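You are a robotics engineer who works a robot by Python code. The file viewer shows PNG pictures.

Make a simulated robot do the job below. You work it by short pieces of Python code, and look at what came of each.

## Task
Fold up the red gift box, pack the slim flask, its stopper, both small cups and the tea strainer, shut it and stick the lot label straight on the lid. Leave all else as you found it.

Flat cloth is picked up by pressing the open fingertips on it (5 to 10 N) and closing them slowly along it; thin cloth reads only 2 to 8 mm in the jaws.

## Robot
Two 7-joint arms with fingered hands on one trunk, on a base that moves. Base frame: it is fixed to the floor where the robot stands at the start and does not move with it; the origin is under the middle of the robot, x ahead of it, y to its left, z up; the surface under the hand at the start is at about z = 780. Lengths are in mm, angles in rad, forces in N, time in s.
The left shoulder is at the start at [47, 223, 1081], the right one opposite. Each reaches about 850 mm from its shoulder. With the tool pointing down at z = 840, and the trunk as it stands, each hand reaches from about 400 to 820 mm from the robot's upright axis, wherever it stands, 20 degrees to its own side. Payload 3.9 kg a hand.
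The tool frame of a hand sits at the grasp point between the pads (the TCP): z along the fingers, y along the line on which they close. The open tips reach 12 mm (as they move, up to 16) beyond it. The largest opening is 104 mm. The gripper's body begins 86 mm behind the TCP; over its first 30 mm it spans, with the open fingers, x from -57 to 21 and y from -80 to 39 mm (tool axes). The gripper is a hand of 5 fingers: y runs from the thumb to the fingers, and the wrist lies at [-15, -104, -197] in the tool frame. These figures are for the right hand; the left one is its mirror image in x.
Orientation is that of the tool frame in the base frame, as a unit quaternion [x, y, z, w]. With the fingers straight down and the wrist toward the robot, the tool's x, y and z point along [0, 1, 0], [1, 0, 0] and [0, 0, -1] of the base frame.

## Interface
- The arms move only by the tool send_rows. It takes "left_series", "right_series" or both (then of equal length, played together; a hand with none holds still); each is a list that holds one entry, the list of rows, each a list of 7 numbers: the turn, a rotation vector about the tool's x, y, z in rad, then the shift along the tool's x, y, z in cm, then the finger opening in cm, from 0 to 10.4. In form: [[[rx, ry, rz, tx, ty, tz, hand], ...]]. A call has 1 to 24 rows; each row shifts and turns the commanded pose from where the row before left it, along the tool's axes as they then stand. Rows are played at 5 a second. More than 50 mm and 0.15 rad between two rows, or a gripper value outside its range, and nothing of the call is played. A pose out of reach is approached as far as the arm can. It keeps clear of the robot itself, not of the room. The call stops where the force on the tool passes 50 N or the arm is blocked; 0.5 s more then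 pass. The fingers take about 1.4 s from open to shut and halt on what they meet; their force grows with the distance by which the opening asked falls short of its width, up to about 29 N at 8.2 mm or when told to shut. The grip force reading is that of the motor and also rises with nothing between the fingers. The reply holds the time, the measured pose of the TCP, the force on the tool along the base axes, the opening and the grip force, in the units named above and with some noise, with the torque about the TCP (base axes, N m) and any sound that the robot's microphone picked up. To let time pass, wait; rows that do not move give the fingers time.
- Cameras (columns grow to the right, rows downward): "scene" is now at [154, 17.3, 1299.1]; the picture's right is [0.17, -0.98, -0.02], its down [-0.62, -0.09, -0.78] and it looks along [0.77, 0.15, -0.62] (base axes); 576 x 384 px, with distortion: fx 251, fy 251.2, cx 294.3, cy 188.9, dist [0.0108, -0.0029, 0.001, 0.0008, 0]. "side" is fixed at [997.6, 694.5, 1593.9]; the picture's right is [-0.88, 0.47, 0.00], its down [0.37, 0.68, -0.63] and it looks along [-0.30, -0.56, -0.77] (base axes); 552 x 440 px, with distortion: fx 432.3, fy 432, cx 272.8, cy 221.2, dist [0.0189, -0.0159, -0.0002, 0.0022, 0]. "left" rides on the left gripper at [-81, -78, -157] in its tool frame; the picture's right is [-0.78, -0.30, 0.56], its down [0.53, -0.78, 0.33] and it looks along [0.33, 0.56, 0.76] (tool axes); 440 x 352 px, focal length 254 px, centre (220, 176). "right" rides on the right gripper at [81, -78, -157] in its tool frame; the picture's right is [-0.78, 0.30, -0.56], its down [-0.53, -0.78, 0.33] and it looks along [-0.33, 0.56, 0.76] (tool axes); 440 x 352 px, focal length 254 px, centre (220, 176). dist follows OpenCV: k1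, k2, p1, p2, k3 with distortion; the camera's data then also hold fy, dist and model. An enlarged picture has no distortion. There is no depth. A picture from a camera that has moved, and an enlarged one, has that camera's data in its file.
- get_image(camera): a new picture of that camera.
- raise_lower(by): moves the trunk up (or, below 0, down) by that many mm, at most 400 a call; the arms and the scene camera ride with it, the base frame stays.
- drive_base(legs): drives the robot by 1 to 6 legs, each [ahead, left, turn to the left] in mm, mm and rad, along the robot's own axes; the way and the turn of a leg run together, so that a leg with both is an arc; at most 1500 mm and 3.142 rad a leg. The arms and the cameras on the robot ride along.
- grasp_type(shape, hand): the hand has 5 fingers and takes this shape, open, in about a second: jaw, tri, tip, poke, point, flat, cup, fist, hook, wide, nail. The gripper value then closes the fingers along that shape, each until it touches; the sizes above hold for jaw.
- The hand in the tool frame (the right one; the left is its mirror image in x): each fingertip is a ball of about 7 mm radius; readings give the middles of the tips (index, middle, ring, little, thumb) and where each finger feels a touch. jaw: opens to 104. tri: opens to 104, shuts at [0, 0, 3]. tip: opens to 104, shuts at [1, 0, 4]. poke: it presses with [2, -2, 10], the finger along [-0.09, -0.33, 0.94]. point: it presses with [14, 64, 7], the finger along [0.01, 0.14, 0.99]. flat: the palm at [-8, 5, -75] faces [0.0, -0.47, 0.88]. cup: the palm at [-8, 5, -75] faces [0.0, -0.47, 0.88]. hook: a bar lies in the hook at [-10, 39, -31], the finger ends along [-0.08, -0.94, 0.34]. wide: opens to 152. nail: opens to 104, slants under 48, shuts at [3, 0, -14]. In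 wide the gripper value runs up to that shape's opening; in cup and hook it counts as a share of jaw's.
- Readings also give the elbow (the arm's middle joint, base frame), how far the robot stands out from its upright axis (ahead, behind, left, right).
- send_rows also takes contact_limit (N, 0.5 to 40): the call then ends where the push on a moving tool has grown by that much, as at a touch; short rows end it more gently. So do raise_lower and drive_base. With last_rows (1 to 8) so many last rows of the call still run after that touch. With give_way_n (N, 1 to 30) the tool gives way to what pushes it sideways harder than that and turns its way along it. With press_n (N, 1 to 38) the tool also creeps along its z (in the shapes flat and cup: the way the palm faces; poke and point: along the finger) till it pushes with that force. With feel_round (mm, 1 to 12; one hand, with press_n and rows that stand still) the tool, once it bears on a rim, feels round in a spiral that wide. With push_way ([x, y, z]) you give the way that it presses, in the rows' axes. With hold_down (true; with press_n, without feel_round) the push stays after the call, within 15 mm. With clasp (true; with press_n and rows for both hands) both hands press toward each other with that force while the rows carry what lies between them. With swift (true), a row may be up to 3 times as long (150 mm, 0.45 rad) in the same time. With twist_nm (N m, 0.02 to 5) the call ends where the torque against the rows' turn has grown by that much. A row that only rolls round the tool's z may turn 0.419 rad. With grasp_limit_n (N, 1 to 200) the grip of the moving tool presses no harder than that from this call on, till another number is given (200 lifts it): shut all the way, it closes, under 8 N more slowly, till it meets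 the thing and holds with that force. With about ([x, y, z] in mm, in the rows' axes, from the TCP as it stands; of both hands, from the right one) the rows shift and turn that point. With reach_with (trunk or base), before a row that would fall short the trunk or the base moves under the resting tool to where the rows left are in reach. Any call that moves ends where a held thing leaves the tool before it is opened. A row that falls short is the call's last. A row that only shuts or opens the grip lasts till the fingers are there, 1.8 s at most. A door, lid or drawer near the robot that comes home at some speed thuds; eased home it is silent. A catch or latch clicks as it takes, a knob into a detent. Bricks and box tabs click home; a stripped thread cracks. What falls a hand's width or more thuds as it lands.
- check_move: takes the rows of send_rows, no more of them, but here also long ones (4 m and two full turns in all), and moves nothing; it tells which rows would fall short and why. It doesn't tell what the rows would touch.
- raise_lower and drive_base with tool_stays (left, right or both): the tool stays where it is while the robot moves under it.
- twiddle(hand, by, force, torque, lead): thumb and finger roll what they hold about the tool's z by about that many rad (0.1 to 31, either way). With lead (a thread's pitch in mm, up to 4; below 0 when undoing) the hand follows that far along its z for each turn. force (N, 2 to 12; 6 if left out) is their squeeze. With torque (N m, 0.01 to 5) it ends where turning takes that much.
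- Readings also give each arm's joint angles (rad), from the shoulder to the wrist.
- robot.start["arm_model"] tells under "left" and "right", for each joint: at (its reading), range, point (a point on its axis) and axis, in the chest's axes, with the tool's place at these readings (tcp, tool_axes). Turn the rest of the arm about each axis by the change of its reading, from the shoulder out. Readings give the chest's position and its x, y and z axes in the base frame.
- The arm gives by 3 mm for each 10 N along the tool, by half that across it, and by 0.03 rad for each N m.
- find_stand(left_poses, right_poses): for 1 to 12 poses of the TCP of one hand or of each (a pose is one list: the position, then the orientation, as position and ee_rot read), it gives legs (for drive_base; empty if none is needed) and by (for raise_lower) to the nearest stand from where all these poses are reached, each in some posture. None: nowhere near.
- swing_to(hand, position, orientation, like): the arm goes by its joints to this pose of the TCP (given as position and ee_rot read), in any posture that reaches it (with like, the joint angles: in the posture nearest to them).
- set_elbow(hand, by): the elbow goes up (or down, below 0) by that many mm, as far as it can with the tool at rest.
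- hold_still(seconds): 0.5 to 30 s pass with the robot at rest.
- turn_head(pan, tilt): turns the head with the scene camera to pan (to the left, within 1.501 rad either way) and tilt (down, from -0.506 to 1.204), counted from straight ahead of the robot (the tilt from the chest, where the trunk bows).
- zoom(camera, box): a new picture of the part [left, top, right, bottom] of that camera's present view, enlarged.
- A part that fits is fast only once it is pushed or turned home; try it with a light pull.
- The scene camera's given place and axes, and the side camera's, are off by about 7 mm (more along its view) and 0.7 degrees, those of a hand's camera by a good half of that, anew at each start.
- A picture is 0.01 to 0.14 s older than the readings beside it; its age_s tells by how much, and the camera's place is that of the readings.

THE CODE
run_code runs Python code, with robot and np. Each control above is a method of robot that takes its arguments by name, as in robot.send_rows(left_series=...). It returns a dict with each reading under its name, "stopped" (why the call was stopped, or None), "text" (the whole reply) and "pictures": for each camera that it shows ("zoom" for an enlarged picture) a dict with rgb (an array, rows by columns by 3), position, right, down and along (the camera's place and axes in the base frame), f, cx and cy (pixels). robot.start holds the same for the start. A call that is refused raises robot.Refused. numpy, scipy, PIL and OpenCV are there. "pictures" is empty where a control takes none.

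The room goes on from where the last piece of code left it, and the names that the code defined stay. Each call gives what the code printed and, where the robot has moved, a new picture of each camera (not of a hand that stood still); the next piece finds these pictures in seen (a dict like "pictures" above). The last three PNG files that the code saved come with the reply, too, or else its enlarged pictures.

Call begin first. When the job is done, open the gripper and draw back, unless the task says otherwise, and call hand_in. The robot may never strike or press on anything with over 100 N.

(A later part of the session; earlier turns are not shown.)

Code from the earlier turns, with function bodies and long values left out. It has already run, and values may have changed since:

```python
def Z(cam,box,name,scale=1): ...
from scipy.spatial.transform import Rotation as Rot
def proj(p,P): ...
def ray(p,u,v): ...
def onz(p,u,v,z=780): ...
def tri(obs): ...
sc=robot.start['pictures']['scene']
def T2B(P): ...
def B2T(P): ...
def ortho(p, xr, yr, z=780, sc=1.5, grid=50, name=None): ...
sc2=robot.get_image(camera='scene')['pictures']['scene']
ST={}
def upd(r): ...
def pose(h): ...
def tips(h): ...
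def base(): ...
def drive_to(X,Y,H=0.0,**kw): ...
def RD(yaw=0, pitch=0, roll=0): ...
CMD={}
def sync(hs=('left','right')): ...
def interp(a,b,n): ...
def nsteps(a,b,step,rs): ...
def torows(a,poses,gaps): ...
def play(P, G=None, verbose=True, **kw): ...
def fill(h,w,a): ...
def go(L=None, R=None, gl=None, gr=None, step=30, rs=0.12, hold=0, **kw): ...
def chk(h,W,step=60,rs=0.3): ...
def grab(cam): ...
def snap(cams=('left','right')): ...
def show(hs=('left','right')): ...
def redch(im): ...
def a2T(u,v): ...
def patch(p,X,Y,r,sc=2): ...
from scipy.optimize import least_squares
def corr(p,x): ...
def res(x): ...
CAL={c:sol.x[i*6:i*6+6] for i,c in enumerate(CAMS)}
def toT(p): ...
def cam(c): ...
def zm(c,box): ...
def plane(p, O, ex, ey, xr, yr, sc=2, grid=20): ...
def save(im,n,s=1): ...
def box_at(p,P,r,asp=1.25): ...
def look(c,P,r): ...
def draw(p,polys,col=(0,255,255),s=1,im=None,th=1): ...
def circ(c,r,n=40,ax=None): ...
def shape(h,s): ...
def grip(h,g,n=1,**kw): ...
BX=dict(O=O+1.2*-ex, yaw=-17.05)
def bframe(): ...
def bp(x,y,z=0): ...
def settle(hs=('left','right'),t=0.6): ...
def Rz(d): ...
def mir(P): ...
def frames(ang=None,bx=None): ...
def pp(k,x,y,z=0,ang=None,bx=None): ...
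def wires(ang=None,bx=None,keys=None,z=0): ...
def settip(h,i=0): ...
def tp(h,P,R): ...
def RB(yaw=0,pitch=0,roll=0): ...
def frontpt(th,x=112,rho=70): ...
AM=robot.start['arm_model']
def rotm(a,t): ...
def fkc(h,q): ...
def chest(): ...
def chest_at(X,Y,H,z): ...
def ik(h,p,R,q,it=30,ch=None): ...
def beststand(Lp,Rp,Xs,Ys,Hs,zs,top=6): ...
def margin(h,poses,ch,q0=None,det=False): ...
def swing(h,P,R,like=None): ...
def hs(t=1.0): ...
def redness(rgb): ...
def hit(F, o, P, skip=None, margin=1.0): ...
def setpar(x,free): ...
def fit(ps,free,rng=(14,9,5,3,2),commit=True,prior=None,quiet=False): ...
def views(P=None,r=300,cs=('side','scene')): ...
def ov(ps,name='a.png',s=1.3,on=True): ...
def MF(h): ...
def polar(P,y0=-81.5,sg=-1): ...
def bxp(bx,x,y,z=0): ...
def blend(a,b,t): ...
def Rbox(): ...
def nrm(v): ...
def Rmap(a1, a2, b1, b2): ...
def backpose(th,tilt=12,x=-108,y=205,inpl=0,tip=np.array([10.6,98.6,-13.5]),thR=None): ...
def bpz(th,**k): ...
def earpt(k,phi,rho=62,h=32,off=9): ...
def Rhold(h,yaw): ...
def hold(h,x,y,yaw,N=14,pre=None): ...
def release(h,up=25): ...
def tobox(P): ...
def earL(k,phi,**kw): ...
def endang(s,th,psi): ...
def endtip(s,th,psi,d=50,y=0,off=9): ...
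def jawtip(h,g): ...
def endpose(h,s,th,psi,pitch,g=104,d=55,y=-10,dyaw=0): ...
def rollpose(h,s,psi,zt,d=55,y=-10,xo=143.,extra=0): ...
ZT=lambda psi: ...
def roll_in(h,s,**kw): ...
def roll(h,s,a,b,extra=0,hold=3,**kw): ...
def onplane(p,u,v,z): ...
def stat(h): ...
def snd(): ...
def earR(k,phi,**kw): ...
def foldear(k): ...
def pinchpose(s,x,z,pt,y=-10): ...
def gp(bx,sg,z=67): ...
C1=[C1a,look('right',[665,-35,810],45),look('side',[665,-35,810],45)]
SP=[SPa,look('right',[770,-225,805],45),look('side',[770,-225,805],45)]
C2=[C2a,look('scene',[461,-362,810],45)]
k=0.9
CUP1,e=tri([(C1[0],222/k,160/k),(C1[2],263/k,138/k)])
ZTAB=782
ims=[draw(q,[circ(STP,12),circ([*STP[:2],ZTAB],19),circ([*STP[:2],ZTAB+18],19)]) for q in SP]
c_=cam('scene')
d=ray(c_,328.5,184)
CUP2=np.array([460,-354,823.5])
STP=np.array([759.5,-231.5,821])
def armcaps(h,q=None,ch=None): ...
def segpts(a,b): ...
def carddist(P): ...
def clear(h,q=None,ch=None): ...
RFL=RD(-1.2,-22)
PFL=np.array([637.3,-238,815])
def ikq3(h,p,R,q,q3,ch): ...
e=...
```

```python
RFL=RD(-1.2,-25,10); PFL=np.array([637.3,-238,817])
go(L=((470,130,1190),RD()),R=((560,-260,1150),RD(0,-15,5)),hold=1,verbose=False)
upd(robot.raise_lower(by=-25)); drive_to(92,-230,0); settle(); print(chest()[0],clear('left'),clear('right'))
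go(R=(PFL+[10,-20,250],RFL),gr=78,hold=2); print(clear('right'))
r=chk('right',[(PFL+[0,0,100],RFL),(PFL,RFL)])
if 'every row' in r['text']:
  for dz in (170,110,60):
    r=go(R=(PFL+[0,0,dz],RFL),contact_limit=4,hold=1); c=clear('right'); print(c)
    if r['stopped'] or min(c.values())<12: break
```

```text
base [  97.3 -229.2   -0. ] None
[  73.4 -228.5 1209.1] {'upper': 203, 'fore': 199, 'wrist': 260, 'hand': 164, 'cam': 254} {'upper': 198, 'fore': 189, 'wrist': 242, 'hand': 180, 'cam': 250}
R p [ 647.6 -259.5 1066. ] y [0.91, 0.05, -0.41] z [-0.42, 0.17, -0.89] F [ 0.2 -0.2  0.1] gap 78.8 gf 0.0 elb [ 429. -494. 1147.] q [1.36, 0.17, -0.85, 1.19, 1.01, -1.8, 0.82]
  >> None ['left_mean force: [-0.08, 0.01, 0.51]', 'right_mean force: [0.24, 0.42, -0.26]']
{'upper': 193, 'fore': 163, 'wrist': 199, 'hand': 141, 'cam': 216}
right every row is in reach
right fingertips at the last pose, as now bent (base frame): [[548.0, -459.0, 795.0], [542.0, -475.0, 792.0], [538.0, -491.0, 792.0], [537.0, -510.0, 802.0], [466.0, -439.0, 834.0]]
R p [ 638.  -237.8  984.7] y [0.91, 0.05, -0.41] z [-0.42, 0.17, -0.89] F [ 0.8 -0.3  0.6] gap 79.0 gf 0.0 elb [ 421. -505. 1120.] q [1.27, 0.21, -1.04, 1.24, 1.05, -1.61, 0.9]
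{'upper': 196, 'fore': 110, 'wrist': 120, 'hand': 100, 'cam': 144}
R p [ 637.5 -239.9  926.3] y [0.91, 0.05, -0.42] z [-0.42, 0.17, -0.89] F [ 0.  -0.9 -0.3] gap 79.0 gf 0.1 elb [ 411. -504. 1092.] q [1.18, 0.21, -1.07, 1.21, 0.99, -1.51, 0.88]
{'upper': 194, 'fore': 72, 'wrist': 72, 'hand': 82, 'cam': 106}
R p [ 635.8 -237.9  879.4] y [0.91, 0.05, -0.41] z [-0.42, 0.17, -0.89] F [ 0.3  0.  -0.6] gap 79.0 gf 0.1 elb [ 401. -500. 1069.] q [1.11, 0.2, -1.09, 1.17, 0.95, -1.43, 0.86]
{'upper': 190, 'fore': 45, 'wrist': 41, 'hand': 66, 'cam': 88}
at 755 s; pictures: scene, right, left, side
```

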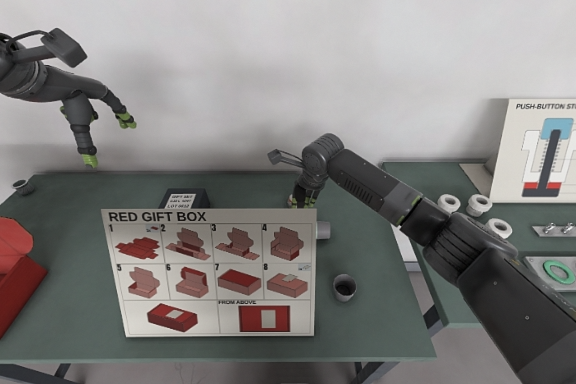

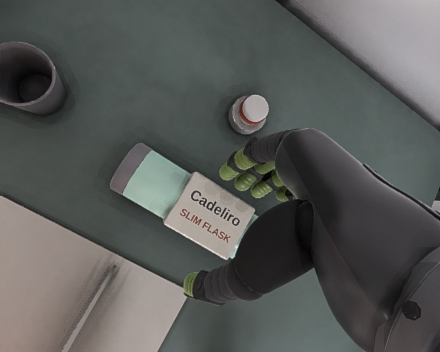

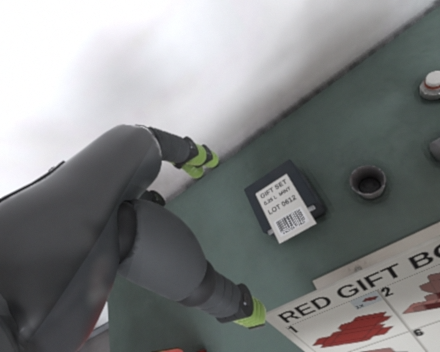

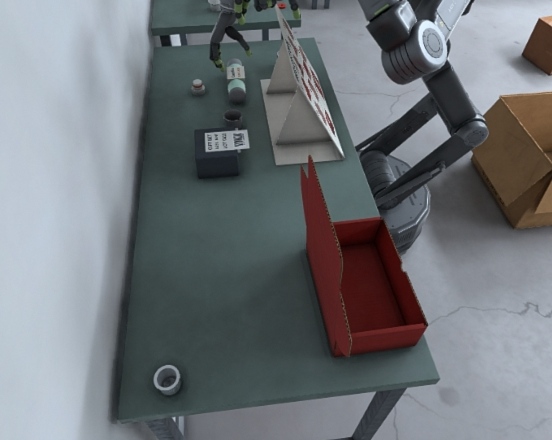

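```python
RFL=RD(-1.2,-21,10); PFL=np.array([638.3,-238,813])
r=go(R=(PFL+[0,0,45],RFL),gr=72,contact_limit=4,hold=2); print(clear('right'))
r=go(R=(PFL,RFL),contact_limit=3,step=12,hold=1); print(clear('right'),tips('right'))
if not r['stopped']:
    grip('right',0,6,grasp_limit_n=20); print(tips('right'))
save(look('side',[640,-240,830],110)['rgb'],'b.png')
```

```text
R p [ 636.4 -238.5  860.1] y [0.93, 0.05, -0.35] z [-0.36, 0.17, -0.92] F [ 0.4 -0.1 -0.2] gap 73.2 gf 0.1 elb [ 395. -506. 1056.] q [1.06, 0.22, -1.11, 1.23, 0.87, -1.36, 0.89]
  >> None ['left_mean force: [-0.13, -0.17, -0.07]', 'right_mean force: [0.39, -0.18, -0.38]']
{'upper': 197, 'fore': 30, 'wrist': 17, 'hand': 47, 'cam': 73}
R p [ 635.6 -239.9  812.1] y [0.93, 0.05, -0.35] z [-0.36, 0.17, -0.92] F [-0.2  0.8  0. ] gap 73.2 gf 0.0 elb [ 389. -503. 1041.] q [1.02, 0.21, -1.15, 1.15, 0.86, -1.26, 0.87]
{'upper': 189, 'fore': 24, 'wrist': 15, 'hand': 43, 'cam': 75} [[ 674.7 -231.6  794.4]
 [ 674.3 -247.2  791.7]
 [ 674.9 -264.2  791.9]
 [ 677.3 -281.1  801.6]
 [ 593.6 -241.3  825.3]]
R p [ 636.5 -240.   814.3] y [0.94, 0.05, -0.35] z [-0.35, 0.17, -0.92] F [ 1.  -0.8  0.9] gap 54.1 gf 20.5 elb [ 388. -502. 1042.] q [1.02, 0.21, -1.15, 1.15, 0.85, -1.26, 0.87]
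  >> None ['left_mean force: [-0.08, 0.02, -0.03]', 'right_mean force: [0.41, -0.18, 0.6]', 'right_touch: [[6.0, 31.8, 3.9], [-11.5, 30.7, 5.4], [-26.7, 30.3, 1.0], -, [1.8, -30.6, -5.4]]']
[[ 668.8 -231.3  799.9]
 [ 667.9 -248.8  796.1]
 [ 668.5 -266.5  797.1]
 [ 678.4 -281.8  803.6]
 [ 604.2 -239.5  823.1]]
at 763 s; pictures: scene, right, side, b.png
```

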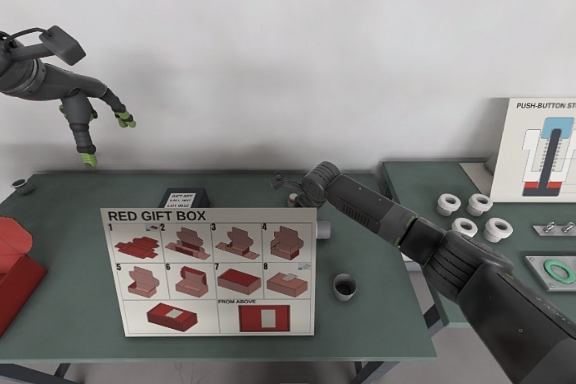

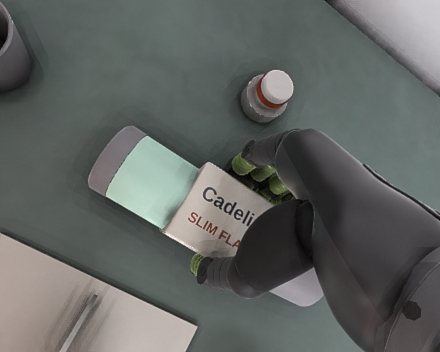

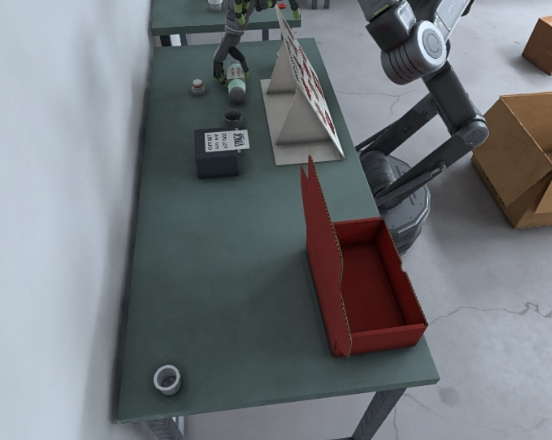

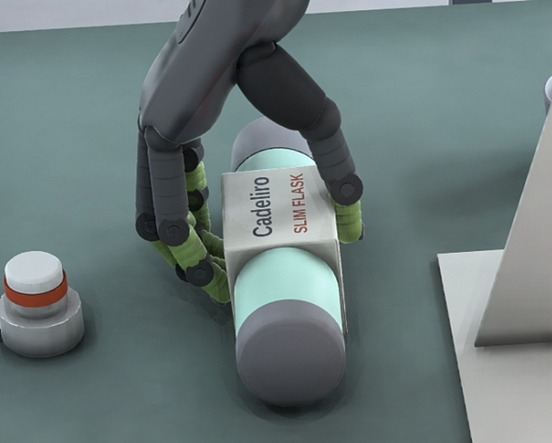

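```python
pg,Rg=pose('right'); FLC=np.array([637.3,-242,809.]); FLrel=Rg.T@(FLC-pg); FLR=Rg.T@Rz(-1.2)
go(R=(CMD['right'][0]+[4,-2,25],None),step=6,hold=5); print(MF('right'))
def flaskwires(c,R):
    out=[]
    for s_ in(-34.5,34.5): out.append(np.array([(a,s_,b) for a,b in[(-27,-27),(27,-27),(27,27),(-27,27),(-27,-27)]])@R.T+c)
    for a in(-27,27):
        for b in(-27,27): out.append(np.array([(a,-34.5,b),(a,34.5,b)])@R.T+c)
    t=np.linspace(0,2*np.pi,30)
    for s_,r_ in((94,26),(-98,22)): out.append(np.stack([r_*np.cos(t),0*t+s_,r_*np.sin(t)],1)@R.T+c)
    return out
def flview():
    p_,R_=pose('right'); c=p_+R_@FLrel; qs=[look('side',c,90),look('right',c,110)]
    save(np.hstack([draw(q,flaskwires(c,R_@FLR))[:350] for q in qs]),'a.png',1.3)
flview()
```

```text
R p [ 641.6 -240.6  839.2] y [0.93, 0.05, -0.35] z [-0.36, 0.17, -0.92] F [-0.3  0.3 -2.6] gap 52.6 gf 20.0 elb [ 395. -506. 1051.] q [1.05, 0.21, -1.13, 1.17, 0.87, -1.31, 0.87]
  >> None ['left_mean force: [0.04, -0.16, -0.16]', 'right_mean force: [0.02, 0.23, -2.36]', 'right_touch: [[6.4, 30.4, 4.9], [-10.6, 28.7, 4.9], [-26.9, 29.2, 0.9], -, [-0.3, -30.8, -2.1]]']
[-0.1, 0.2, -2.4]
at 768 s; pictures: scene, right, side, a.png
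```

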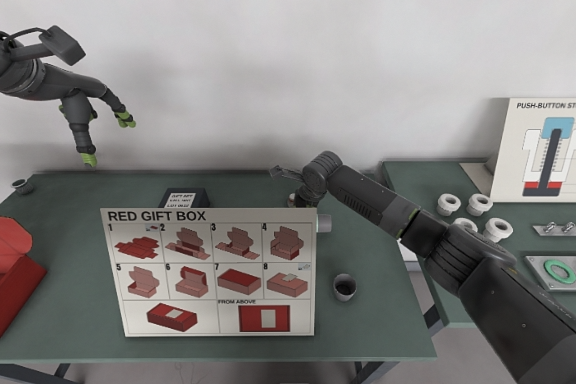

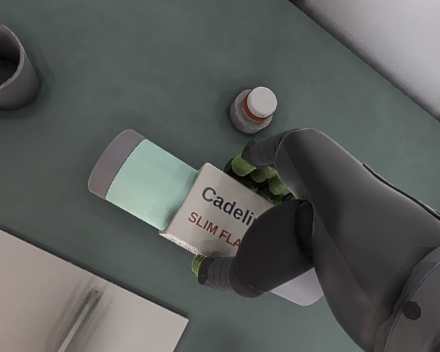

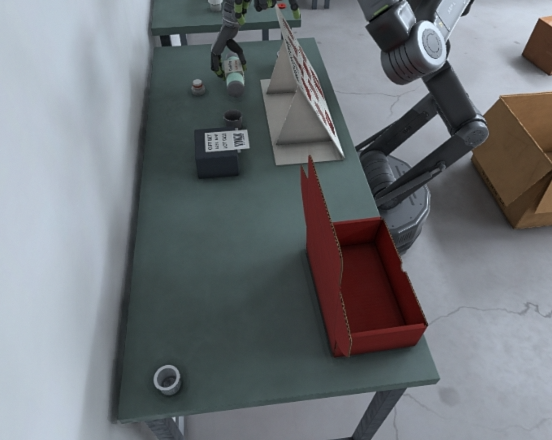

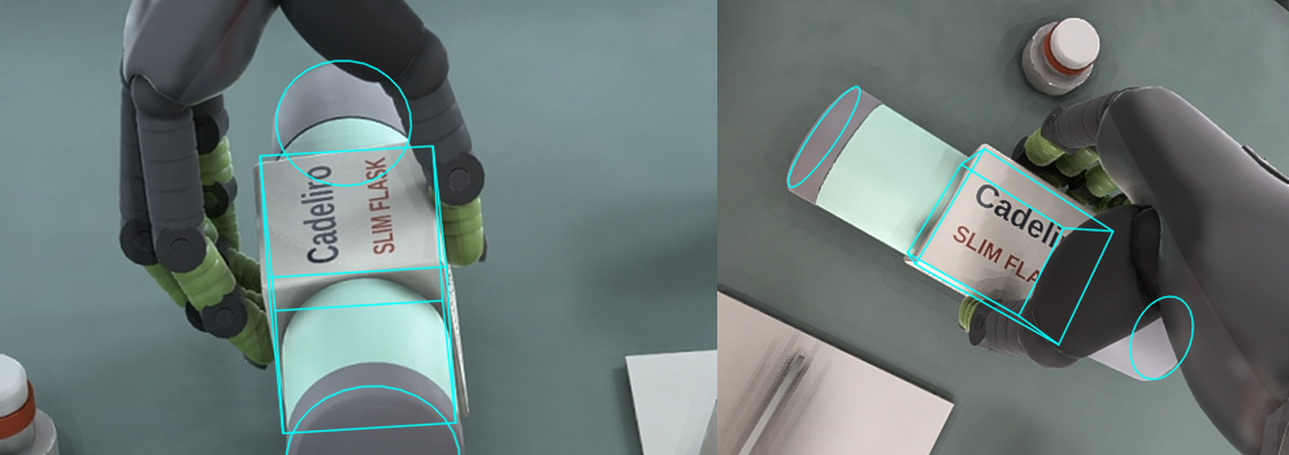

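```python
go(R=[((648,-245,950),None),((640,-260,1135),None)],step=22,verbose=False); print(clear('right'),ST['right_finger_gap'])
go(R=((560,-380,1150),RD(-1.2,-12,10)),step=22,hold=1)
drive_to(-230,-230,0); drive_to(-200,640,0); upd(robot.turn_head(pan=-0.1,tilt=0.75)); settle(); show(); flview()
```

```text
{'upper': 226, 'fore': 212, 'wrist': 253, 'hand': 174, 'cam': 267} 52.0
R p [ 561.1 -379.5 1149.1] y [0.98, 0.02, -0.21] z [-0.21, 0.17, -0.96] F [ 0.6 -1.  -2.7] gap 51.6 gf 20.5 elb [ 373. -650. 1192.] q [1.5, 0.7, -0.92, 1.83, 1.32, -1.8, 1.05]
  >> None ['right_touch: [[6.1, 29.9, 4.8], [-11.5, 29.8, 5.6], [-28.5, 29.3, 1.2], -, [-1.4, -29.7, 0.4]]']
base [-226.3 -231.9   -0. ] None
base [-194.2  649.7   -0. ] None
L p [ 278.8  966.1 1166.5] y [1.0, -0.02, -0.0] z [-0.0, -0.0, -1.0] F [-0.3  0.3  0. ] gap 97.0 gf 0.0 elb [  16. 1134. 1152.] q [1.23, 0.96, -0.51, 1.89, 1.12, -1.84, 0.57]
R p [ 269.   494.6 1150.9] y [0.98, 0.01, -0.21] z [-0.2, 0.17, -0.96] F [-0.3  0.7 -2.6] gap 52.1 gf 20.1 elb [  80.  223. 1195.] q [1.5, 0.7, -0.92, 1.83, 1.32, -1.8, 1.05]
  >> None ['left_mean force: [0.07, -0.04, 0.0]', 'right_mean force: [0.4, 0.23, -2.4]', 'right_touch: [[6.0, 30.0, 4.9], [-10.5, 30.7, 5.7], [-27.1, 28.2, 2.7], -, [-0.9, -29.2, 0.3]]']
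at 786 s; pictures: scene, right, left, side, a.png
```

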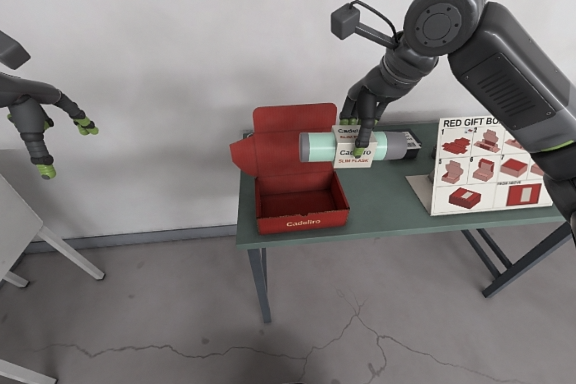

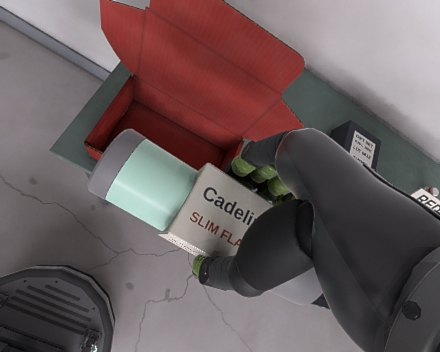

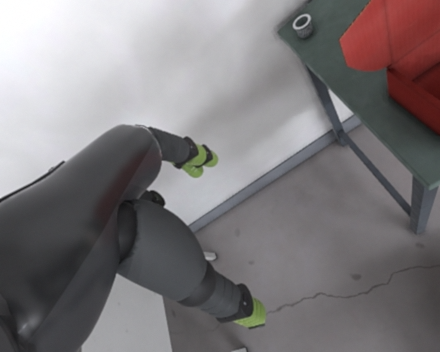

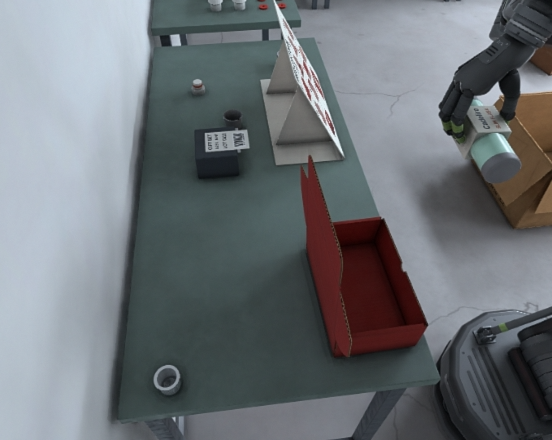

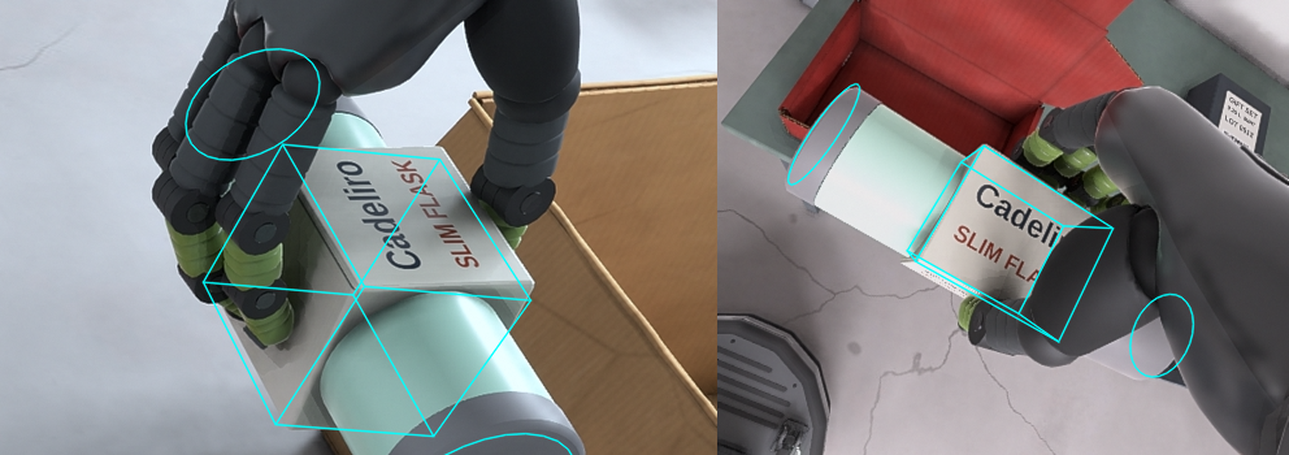

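```python
upd(robot.raise_lower(by=-130)); settle()
go(R=(bp(10,-130,160),RB(0,-8,10)),L=(bp(-300,-130,170),RB(-20,0)),step=20,hold=4)
shape('left','poke'); settle(); settip('left')
p_,R_=pose('right'); c=p_+R_@FLrel; FQ=[look('side',c,75),look('scene',c,75),look('right',c,90)]; ov(FQ,'a.png',s=1.2,on=False); print([q['rgb'].shape for q in FQ])
```

```text
L p [298.3 858.6 957.5] y [0.95, -0.32, 0.0] z [0.0, 0.0, -1.0] F [1.1 0.7 0.1] gap 97.0 gf 0.0 elb [  62. 1113.  984.] q [1.25, 0.88, -0.67, 2.08, 1.13, -1.66, 0.59]
R p [302.2 548.9 945. ] y [0.99, 0.05, -0.13] z [-0.14, 0.17, -0.98] F [-0.2 -0.1 -2. ] gap 51.9 gf 20.0 elb [ 124.  245. 1010.] q [1.48, 0.62, -0.99, 1.95, 1.12, -1.7, 1.15]
  >> None ['left_mean force: [0.02, -0.07, 0.16]', 'right_mean force: [0.26, -0.02, -2.63]', 'right_touch: [[6.6, 30.4, 5.1], [-10.7, 29.5, 5.3], [-27.4, 27.8, 0.6], -, [0.1, -28.7, -0.4]]']
[(443, 552, 3), (384, 576, 3), (352, 440, 3)]
at 797 s; pictures: scene, right, left, side, a.png
```

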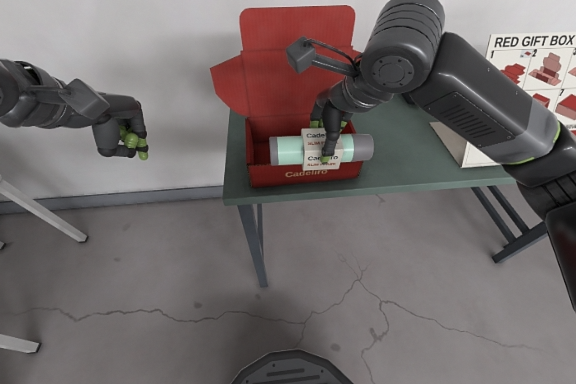

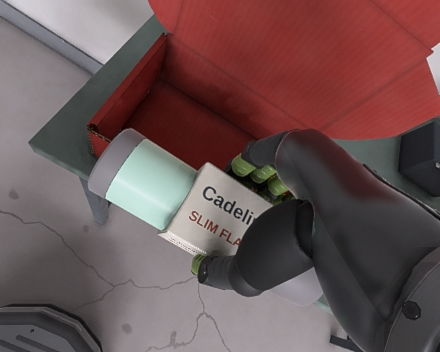

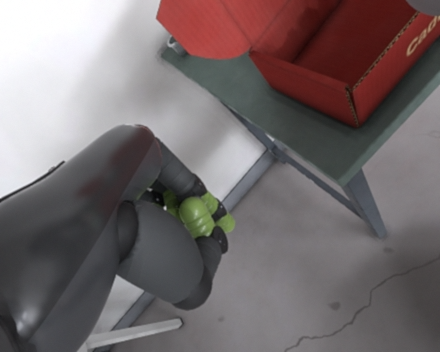

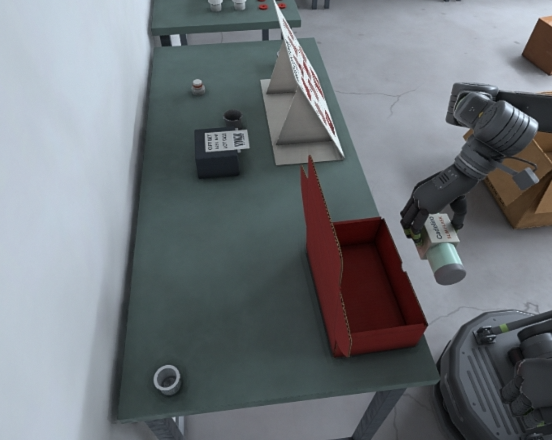

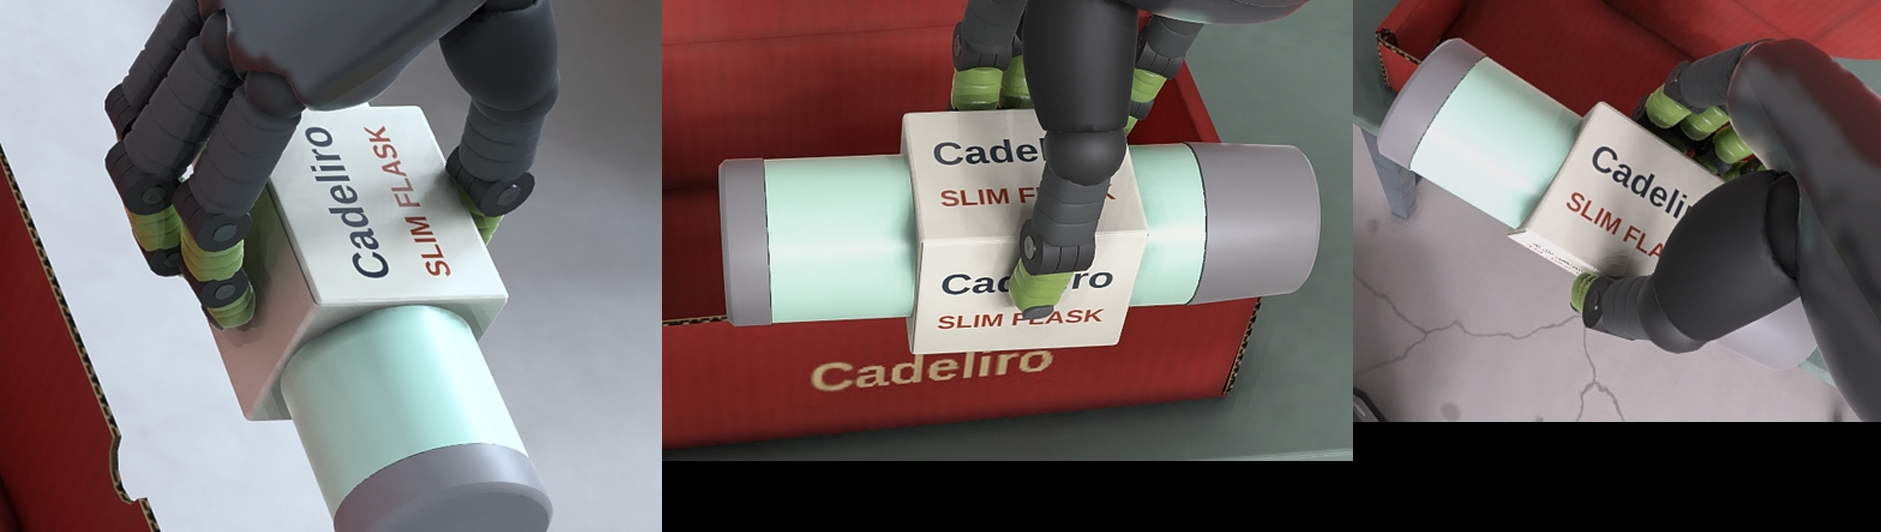

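```python
k=1.2
pts=[(0,(27,34.5,27),(318,303)),(0,(-27,34.5,27),(508,296)),(0,(-27,-34.5,27),(421,106)),(0,(27,34.5,-27),(245,419)),
     (1,(27,34.5,27),(904-662,113)),(1,(-27,34.5,27),(921-662,239)),(1,(-27,-34.5,27),(1147-662,234)),(1,(-27,34.5,-27),(912-662,353)),(1,(-27,-34.5,-27),(1120-662,345)),
     (2,(27,34.5,27),(1601-1353,101)),(2,(-27,34.5,-27),(1507-1353,236))]
def f(x):
    R=Rot.from_rotvec(x[3:]).as_matrix(); return np.concatenate([proj(FQ[i],x[:3]+R@np.array(P,float))[0]-np.array(uv)/k for i,P,uv in pts])
s_=least_squares(f,np.r_[c,0,0,0]); print(s_.x[:3],np.degrees(s_.x[3:]),np.abs(s_.fun).max())
Rf=Rot.from_rotvec(s_.x[3:]).as_matrix(); FLrel=R_.T@(s_.x[:3]-p_); FLR=R_.T@Rf; print(FLrel)
ps=views(bp(0,0,110),r=260); fit(ps,['X','Y','yaw','back','lid','front'],rng=(6,3))
def flpose(x,y,z):
    R=Rz(BX['yaw'])@FLR.T; return (bp(x,y,z)-R@FLrel,R)
P_,Rp_=flpose(-2,12,27); print(tobox(P_),np.round(Rp_,2).T.tolist())
print([tobox(P_+Rp_@np.array(t)) for t in ST['right_fingertips']])
chk('right',[flpose(-2,0,130),flpose(-2,12,27)]);
```

```text
[302.6 545.5 941. ] [-0.2 -4.3 -2.2] 2.3392598463440777
[-4.   0.8  3.3]
fit n 536 med 0.58 O [436.2 561.4 784.9] yaw 1.38 tilt [0 0] {'back': (86.1, 49), 'lid': (0.8, 4), 'front': (85.5, 95)}
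[-5.3 11.7 31. ] [[-0.07, 0.98, 0.18], [0.97, 0.11, -0.21], [-0.22, 0.16, -0.96]]
[array([-15.2,  43.8,  21.1]), array([ 2.6, 44.3, 18.6]), array([18.5, 44.9, 19.6]), array([34.8, 56.4, 26.3]), array([ -2.6, -20.4,  35.3])]
right every row is in reach
right fingertips at the last pose, as now bent (base frame): [[658.0, 362.0, 805.0], [654.0, 346.0, 802.0], [649.0, 330.0, 803.0], [653.0, 311.0, 810.0], [594.0, 373.0, 819.0]]
at 797 s; pictures: scene, side, 832_zoom.png, 834_zoom.png
```

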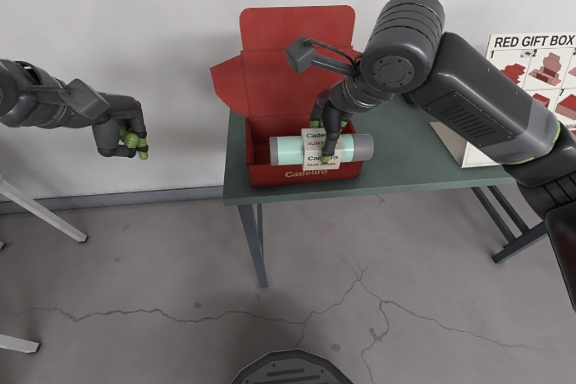

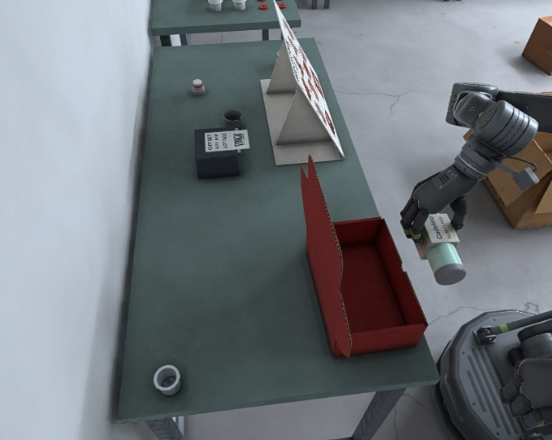

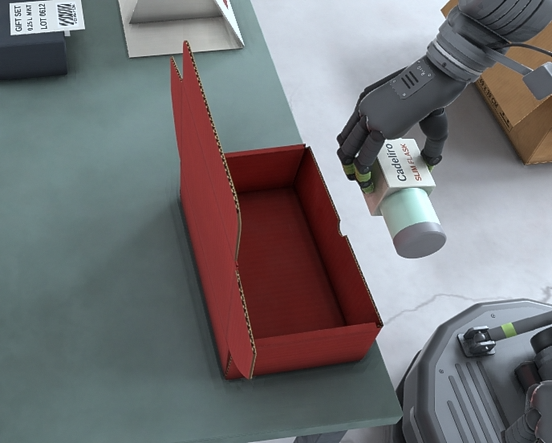

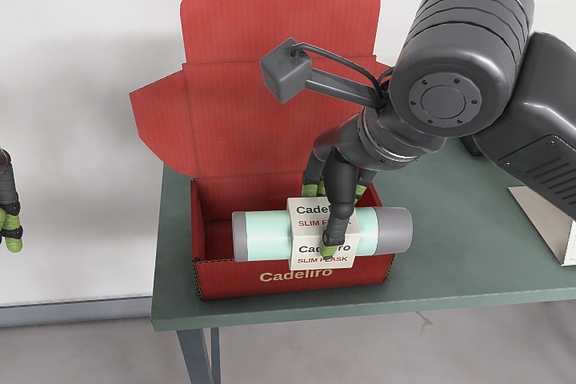

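```python
go(R=flpose(-2,-10,135),step=20,hold=1,verbose=False)
r=go(R=[flpose(-2,6,100),flpose(-2,8,45)],step=15,contact_limit=3)
if not r['stopped']:
    r=go(R=flpose(-2,8,22),step=6,contact_limit=3); print(tobox(pose('right')[0]+pose('right')[1]@FLrel))
    upd(robot.hold_still(seconds=0.8)); print(MF('right'),B2T(ST['right_contact_force']))
save(look('scene',bp(0,0,40),150)['rgb'],'a.png',1.4)
```

```text
R p [445.5 565.7 832.5] y [0.97, 0.11, -0.21] z [-0.23, 0.16, -0.96] F [ 0.5 -0.2 -2.1] gap 51.6 gf 19.9 elb [155. 323. 982.] q [1.41, 0.36, -1.08, 1.22, 1.03, -1.36, 0.7]
  >> None ['right_touch: [[6.0, 29.3, 4.8], [-10.9, 28.9, 5.2], [-26.7, 28.3, 2.3], -, [0.3, -26.9, 2.1]]']
R p [445.5 565.9 818.1] y [0.97, 0.11, -0.21] z [-0.23, 0.16, -0.96] F [-0.3 -0.3  0. ] gap 51.7 gf 19.7 elb [152. 321. 978.] q [1.4, 0.36, -1.11, 1.22, 1.03, -1.32, 0.7]
  >> stopped in row 4 (right hand): the force on the tool changed by as much as was asked; the commanded pose now lies on the row's line, as far along as the tool got ['right_touch: [[5.9, 29.6, 4.9], [-11.1, 28.8, 4.7], [-26.8, 27.4, 2.2], -, [0.3, -29.4, 2.6]]', "stopped in row 4 (right hand): the force on the tool changed by as much as was asked; the commanded pose now lies on the row's line, as far along as the tool got"]
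[-0.9  9.6 29.2]
[-0.3, -0.4, -1.0] [ 0.9  0.7 -2.4]
at 805 s; pictures: scene, right, side, a.png
```

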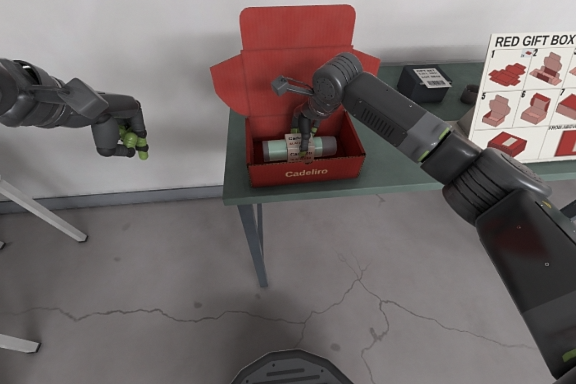

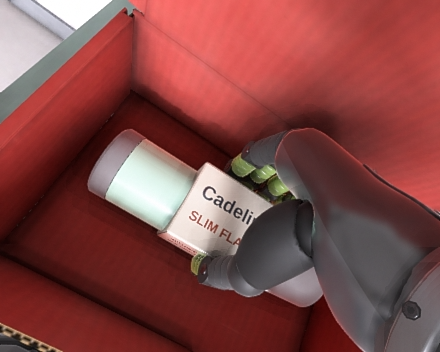

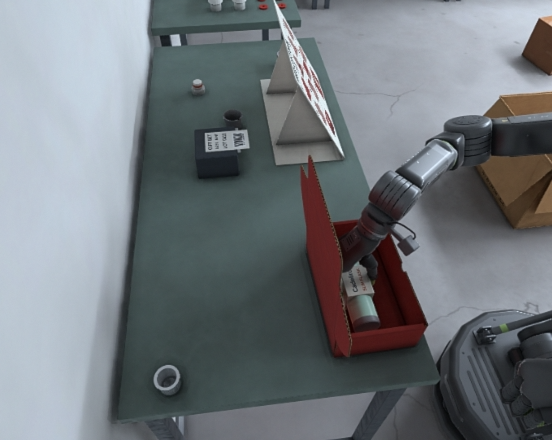

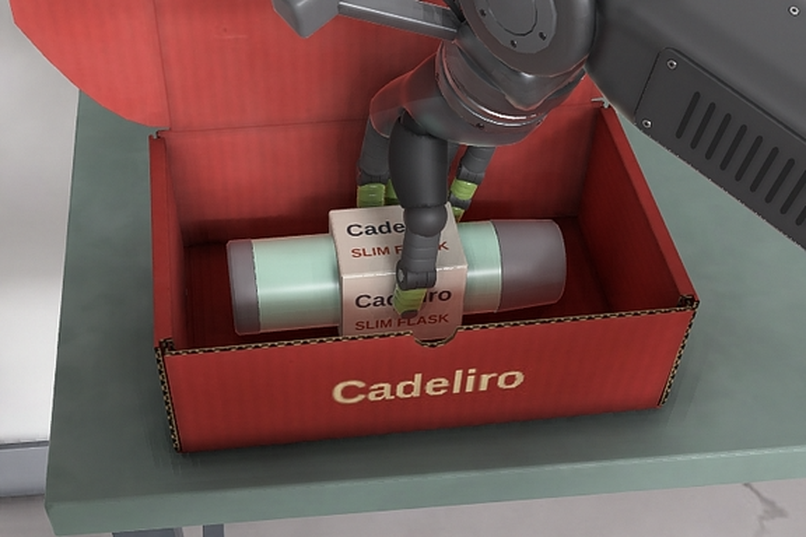

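```python
go(R=(CMD['right'][0]+[0,0,-2],None),hold=2,verbose=False); print(MF('right'))
grip('right',66,4,verbose=False); print(snd())
go(R=[(CMD['right'][0]+[-2,0,60],None),(bp(20,-40,140),RB(10,0))],step=15,hold=1)
shape('right','point'); settle(); settip('right')
ps=views(bp(0,0,110),r=260); fit(ps,['X','Y','yaw','back','lid','front'],rng=(6,3))
Rq=RB(70,-5)
chk('right',[tp('right',bp(0,-42,120),Rq),tp('right',bp(0,-42,24),Rq),tp('right',bp(0,18,24),Rq)])
chk('left',[tp('left',bp(-130,0,120),Rhold('left',-45)),tp('left',bp(-130,0,88),Rhold('left',-45))])
qs=[look('scene',bp(0,0,40),130),look('side',bp(0,0,40),130)]
save(np.hstack([draw(q,flaskwires(bp(-1,9,27),Rz(BX['yaw'])))[:384] for q in qs]),'a.png',1.3)
```

```text
[-1.1, -0.1, 1.2]
[]
R p [395.9 538.9 924.1] y [0.98, 0.2, 0.0] z [0.0, 0.01, -1.0] F [ 0.2 -0.3 -0.7] gap 68.9 gf 0.1 elb [ 138.  267. 1018.] q [1.51, 0.55, -1.1, 1.69, 0.95, -1.49, 0.79]
fit n 547 med 0.54 O [436.5 561.1 784.9] yaw 1.39 tilt [0 0] {'back': (86.1, 49), 'lid': (0.9, 4), 'front': (85.2, 85)}
right every row is in reach
right fingertips at the last pose, as now bent (base frame): [[630.0, 358.0, 808.0], [606.0, 294.0, 871.0], [617.0, 282.0, 878.0], [626.0, 274.0, 881.0], [608.0, 338.0, 838.0]]
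left every row is in reach
left fingertips at the last pose, as now bent (base frame): [[654.0, 486.0, 873.0], [660.0, 512.0, 918.0], [673.0, 523.0, 923.0], [683.0, 532.0, 927.0], [647.0, 503.0, 914.0]]
at 813 s; pictures: scene, right, side, a.png
```

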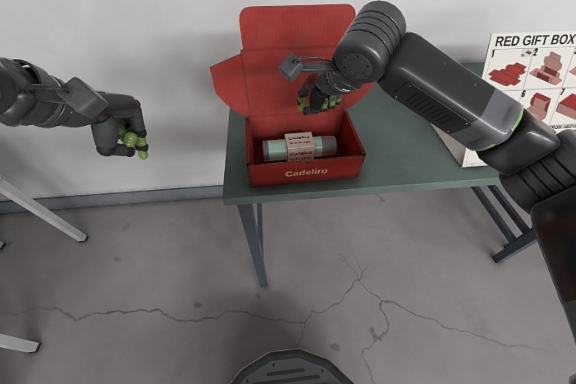

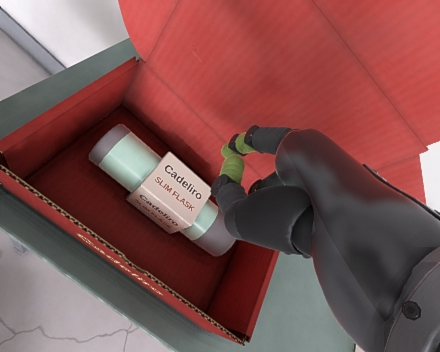

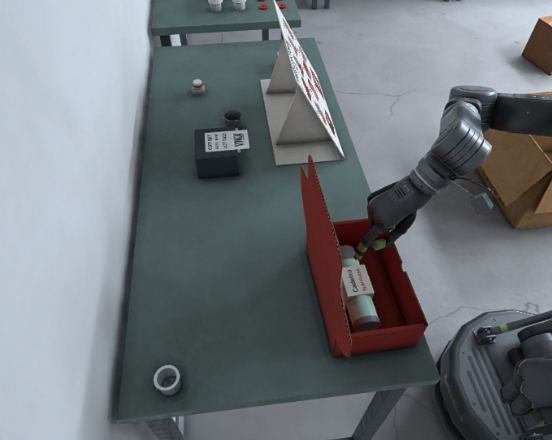

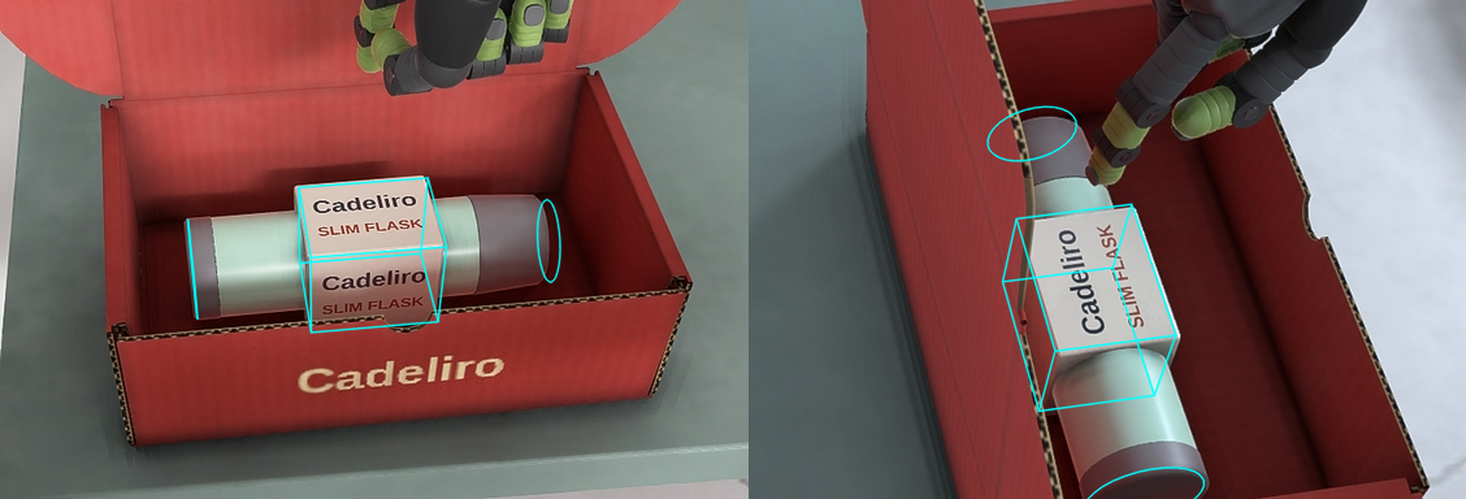

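```python
Rl=Rhold('left',-50); Rq=RB(80,-5)
go(L=[tp('left',bp(-170,-40,140),Rl),tp('left',bp(-129.5,0,104),Rl)],R=tp('right',bp(0,-36,110),Rq),hold=2,verbose=False)
go(L=tp('left',bp(-129.5,0,80),Rl),contact_limit=3,step=8,verbose=False); play({'left':[CMD['left']]*8},press_n=10,hold_down=True); print(tobox(tips('left')[0]),snd())
r=go(R=tp('right',bp(0,-36,22),Rq),contact_limit=3,step=12,hold=1); print(tobox(tips('right')[0]))
if not r['stopped']:
    r=go(R=tp('right',bp(0,16,22),Rq),contact_limit=5,step=5,hold=3); print(tobox(tips('right')[0]))
    go(R=(CMD['right'][0]+Rbox()@[0,-20,0],None),step=10,verbose=False); go(R=(CMD['right'][0]+[0,0,95],None),step=15,hold=1,verbose=False)
qs=[look('scene',bp(0,0,40),130),look('right',bp(0,40,40),130)]
save(np.hstack([draw(q,flaskwires(bp(-1,50,27),Rz(BX['yaw'])))[:350] for q in qs]),'a.png',1.4)
```

```text
L p [431.5 693.1 873. ] y [0.62, -0.71, 0.34] z [0.15, -0.32, -0.94] F [-2.2 -0.6  9.8] gap 0.0 gf 0.1 elb [ 117. 1003.  911.] q [1.12, 0.46, -0.73, 1.49, 1.2, -1.03, -0.18]
  >> None ['left_mean force: [-1.29, 0.17, 8.51]', 'left_still pressing with: 10', 'left_touch: [[2.4, 2.5, 9.6], -, -, -, -]', 'right_mean force: [0.17, 0.02, -0.01]']
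[-130.    -3.5   85.7] []
R p [404.2 497.4 812.7] y [0.15, 0.99, -0.09] z [-0.01, -0.09, -1.0] F [-0.2  0.3  0.2] gap 95.9 gf 0.1 elb [137. 282. 974.] q [1.36, 0.5, -1.03, 1.14, 1.57, -1.41, -0.91]
  >> None ['left_still pressing with: 10', 'left_touch: [[-1.9, 1.4, 7.0], -, -, -, -]']
[ -1.1 -36.9  22. ]
R p [459.1 498.4 814.2] y [0.14, 0.99, -0.09] z [-0.01, -0.08, -1.0] F [-2.4  0.6  0.6] gap 95.9 gf 0.1 elb [ 164.  341. 1002.] q [1.47, 0.3, -1.02, 0.7, 1.56, -1.44, -1.14]
  >> None ['left_mean force: [-0.65, 0.37, 9.03]', 'left_still pressing with: 10', 'left_touch: [[-1.0, 1.9, 8.3], -, -, -, -]', 'right_mean force: [-1.5, 0.45, 0.22]', 'right_touch: [[6.9, 59.7, -20.9], -, -, -, -]']
[-0.5 17.7 23.7]
at 831 s; pictures: scene, right, left, side, a.png
```

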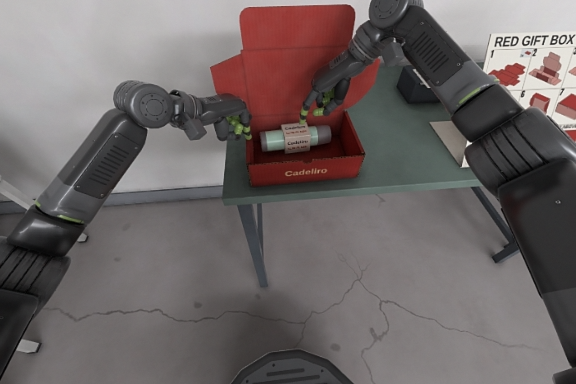

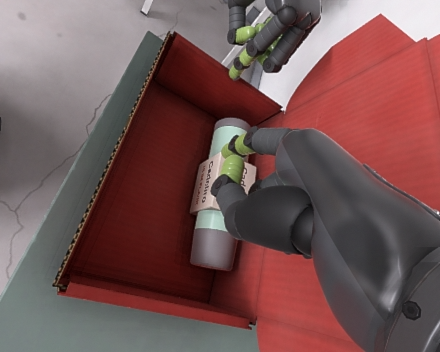

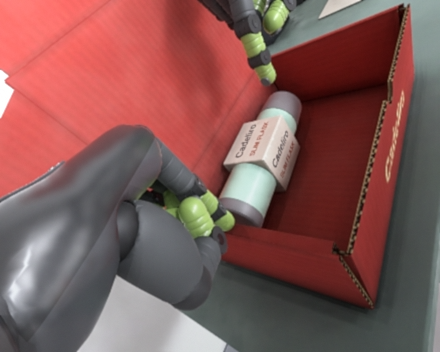

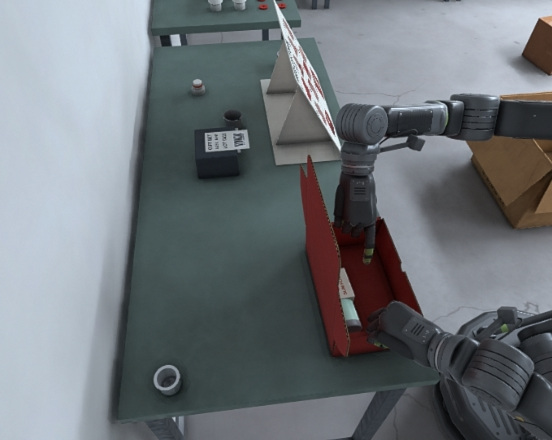

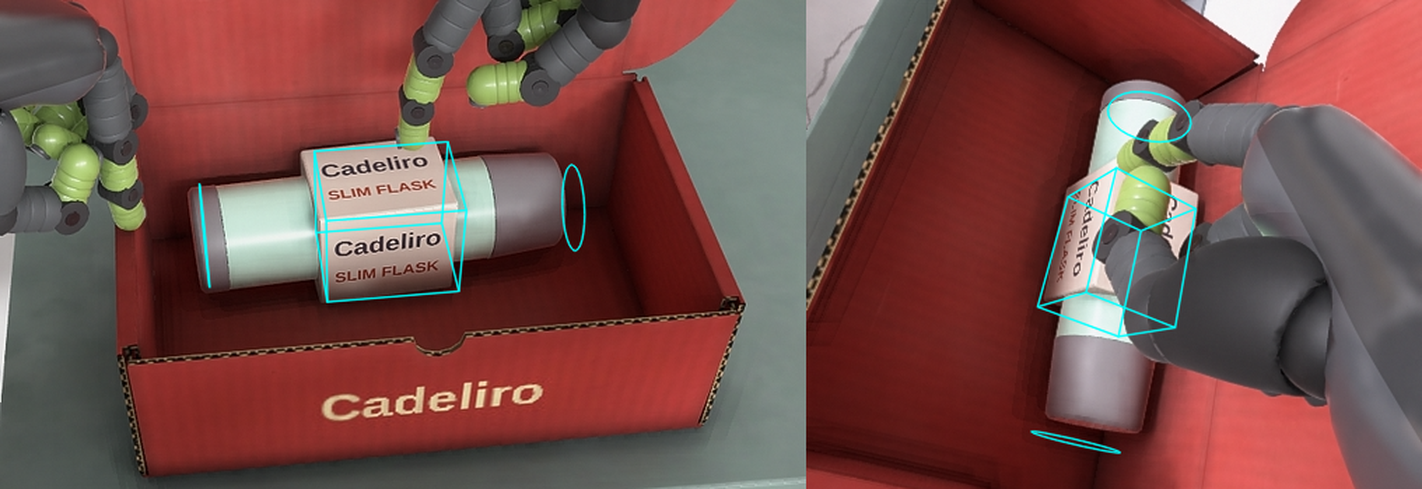

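```python
go(R=[tp('right',bp(-30,-5,110),Rq)],verbose=False)
r=go(R=tp('right',bp(-30,-5,22),Rq),contact_limit=3,step=12,hold=1,verbose=False)
if not r['stopped']:
    r=go(R=tp('right',bp(-30,16,22),Rq),contact_limit=4,step=4,hold=3); print(tobox(tips('right')[0]))
go(R=(CMD['right'][0]+Rbox()@[0,-20,0],None),step=10,verbose=False); go(R=(CMD['right'][0]+[0,0,100],None),step=15,hold=1,verbose=False)
release('left')
go(L=(bp(-230,-150,200),RD()),R=(bp(200,-150,200),RD()),hold=1)
ps=views(bp(0,0,110),r=260); fit(ps,['X','Y','yaw','back','lid','front'],rng=(6,3))
qs=[look('scene',bp(0,0,40),130),look('side',bp(0,40,40),130)]
save(np.hstack([draw(q,flaskwires(bp(-10,51,27),Rz(BX['yaw'])))[:384] for q in qs]),'a.png',1.4)
```

```text
R p [442.1 530.7 813.9] y [0.15, 0.99, -0.09] z [-0.01, -0.09, -1.0] F [-2.  -0.1  0.8] gap 95.9 gf 0.1 elb [160. 339. 986.] q [1.44, 0.32, -1.05, 0.86, 1.56, -1.4, -1.01]
  >> stopped in row 4 (right hand): the force on the tool changed by as much as was asked; the commanded pose now lies on the row's line, as far along as the tool got ['left_still pressing with: 10', 'left_touch: [[-0.4, 1.7, 8.0], -, -, -, -]', 'right_touch: [-, [-17.1, 24.2, -27.5], -, -, -]', "stopped in row 4 (right hand): the force on the tool changed by as much as was asked; the commanded pose now lies on the row's line, as far along as the tool got"]
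[-33.2   1.2  23.7]
L p [278.9 785.9 982.6] y [1.0, 0.01, -0.0] z [-0.0, -0.0, -1.0] F [-0.7 -0.7 -0.1] gap 0.0 gf 0.0 elb [ 128. 1055. 1024.] q [1.52, 0.66, -0.92, 2.13, 1.03, -1.94, 1.16]
R p [292.3 356.5 984. ] y [1.0, -0.0, 0.0] z [0.0, 0.0, -1.0] F [-0.6  0.1  1.4] gap 95.9 gf 0.1 elb [  14.  142. 1040.] q [1.48, 1.1, -0.86, 2.06, 1.2, -1.63, 0.8]
fit n 599 med 0.62 O [438.3 560.4 784.9] yaw 1.26 tilt [0 0] {'back': (85.9, 45), 'lid': (1.0, 7), 'front': (85.5, 95)}
at 848 s; pictures: scene, right, left, side, a.png
```

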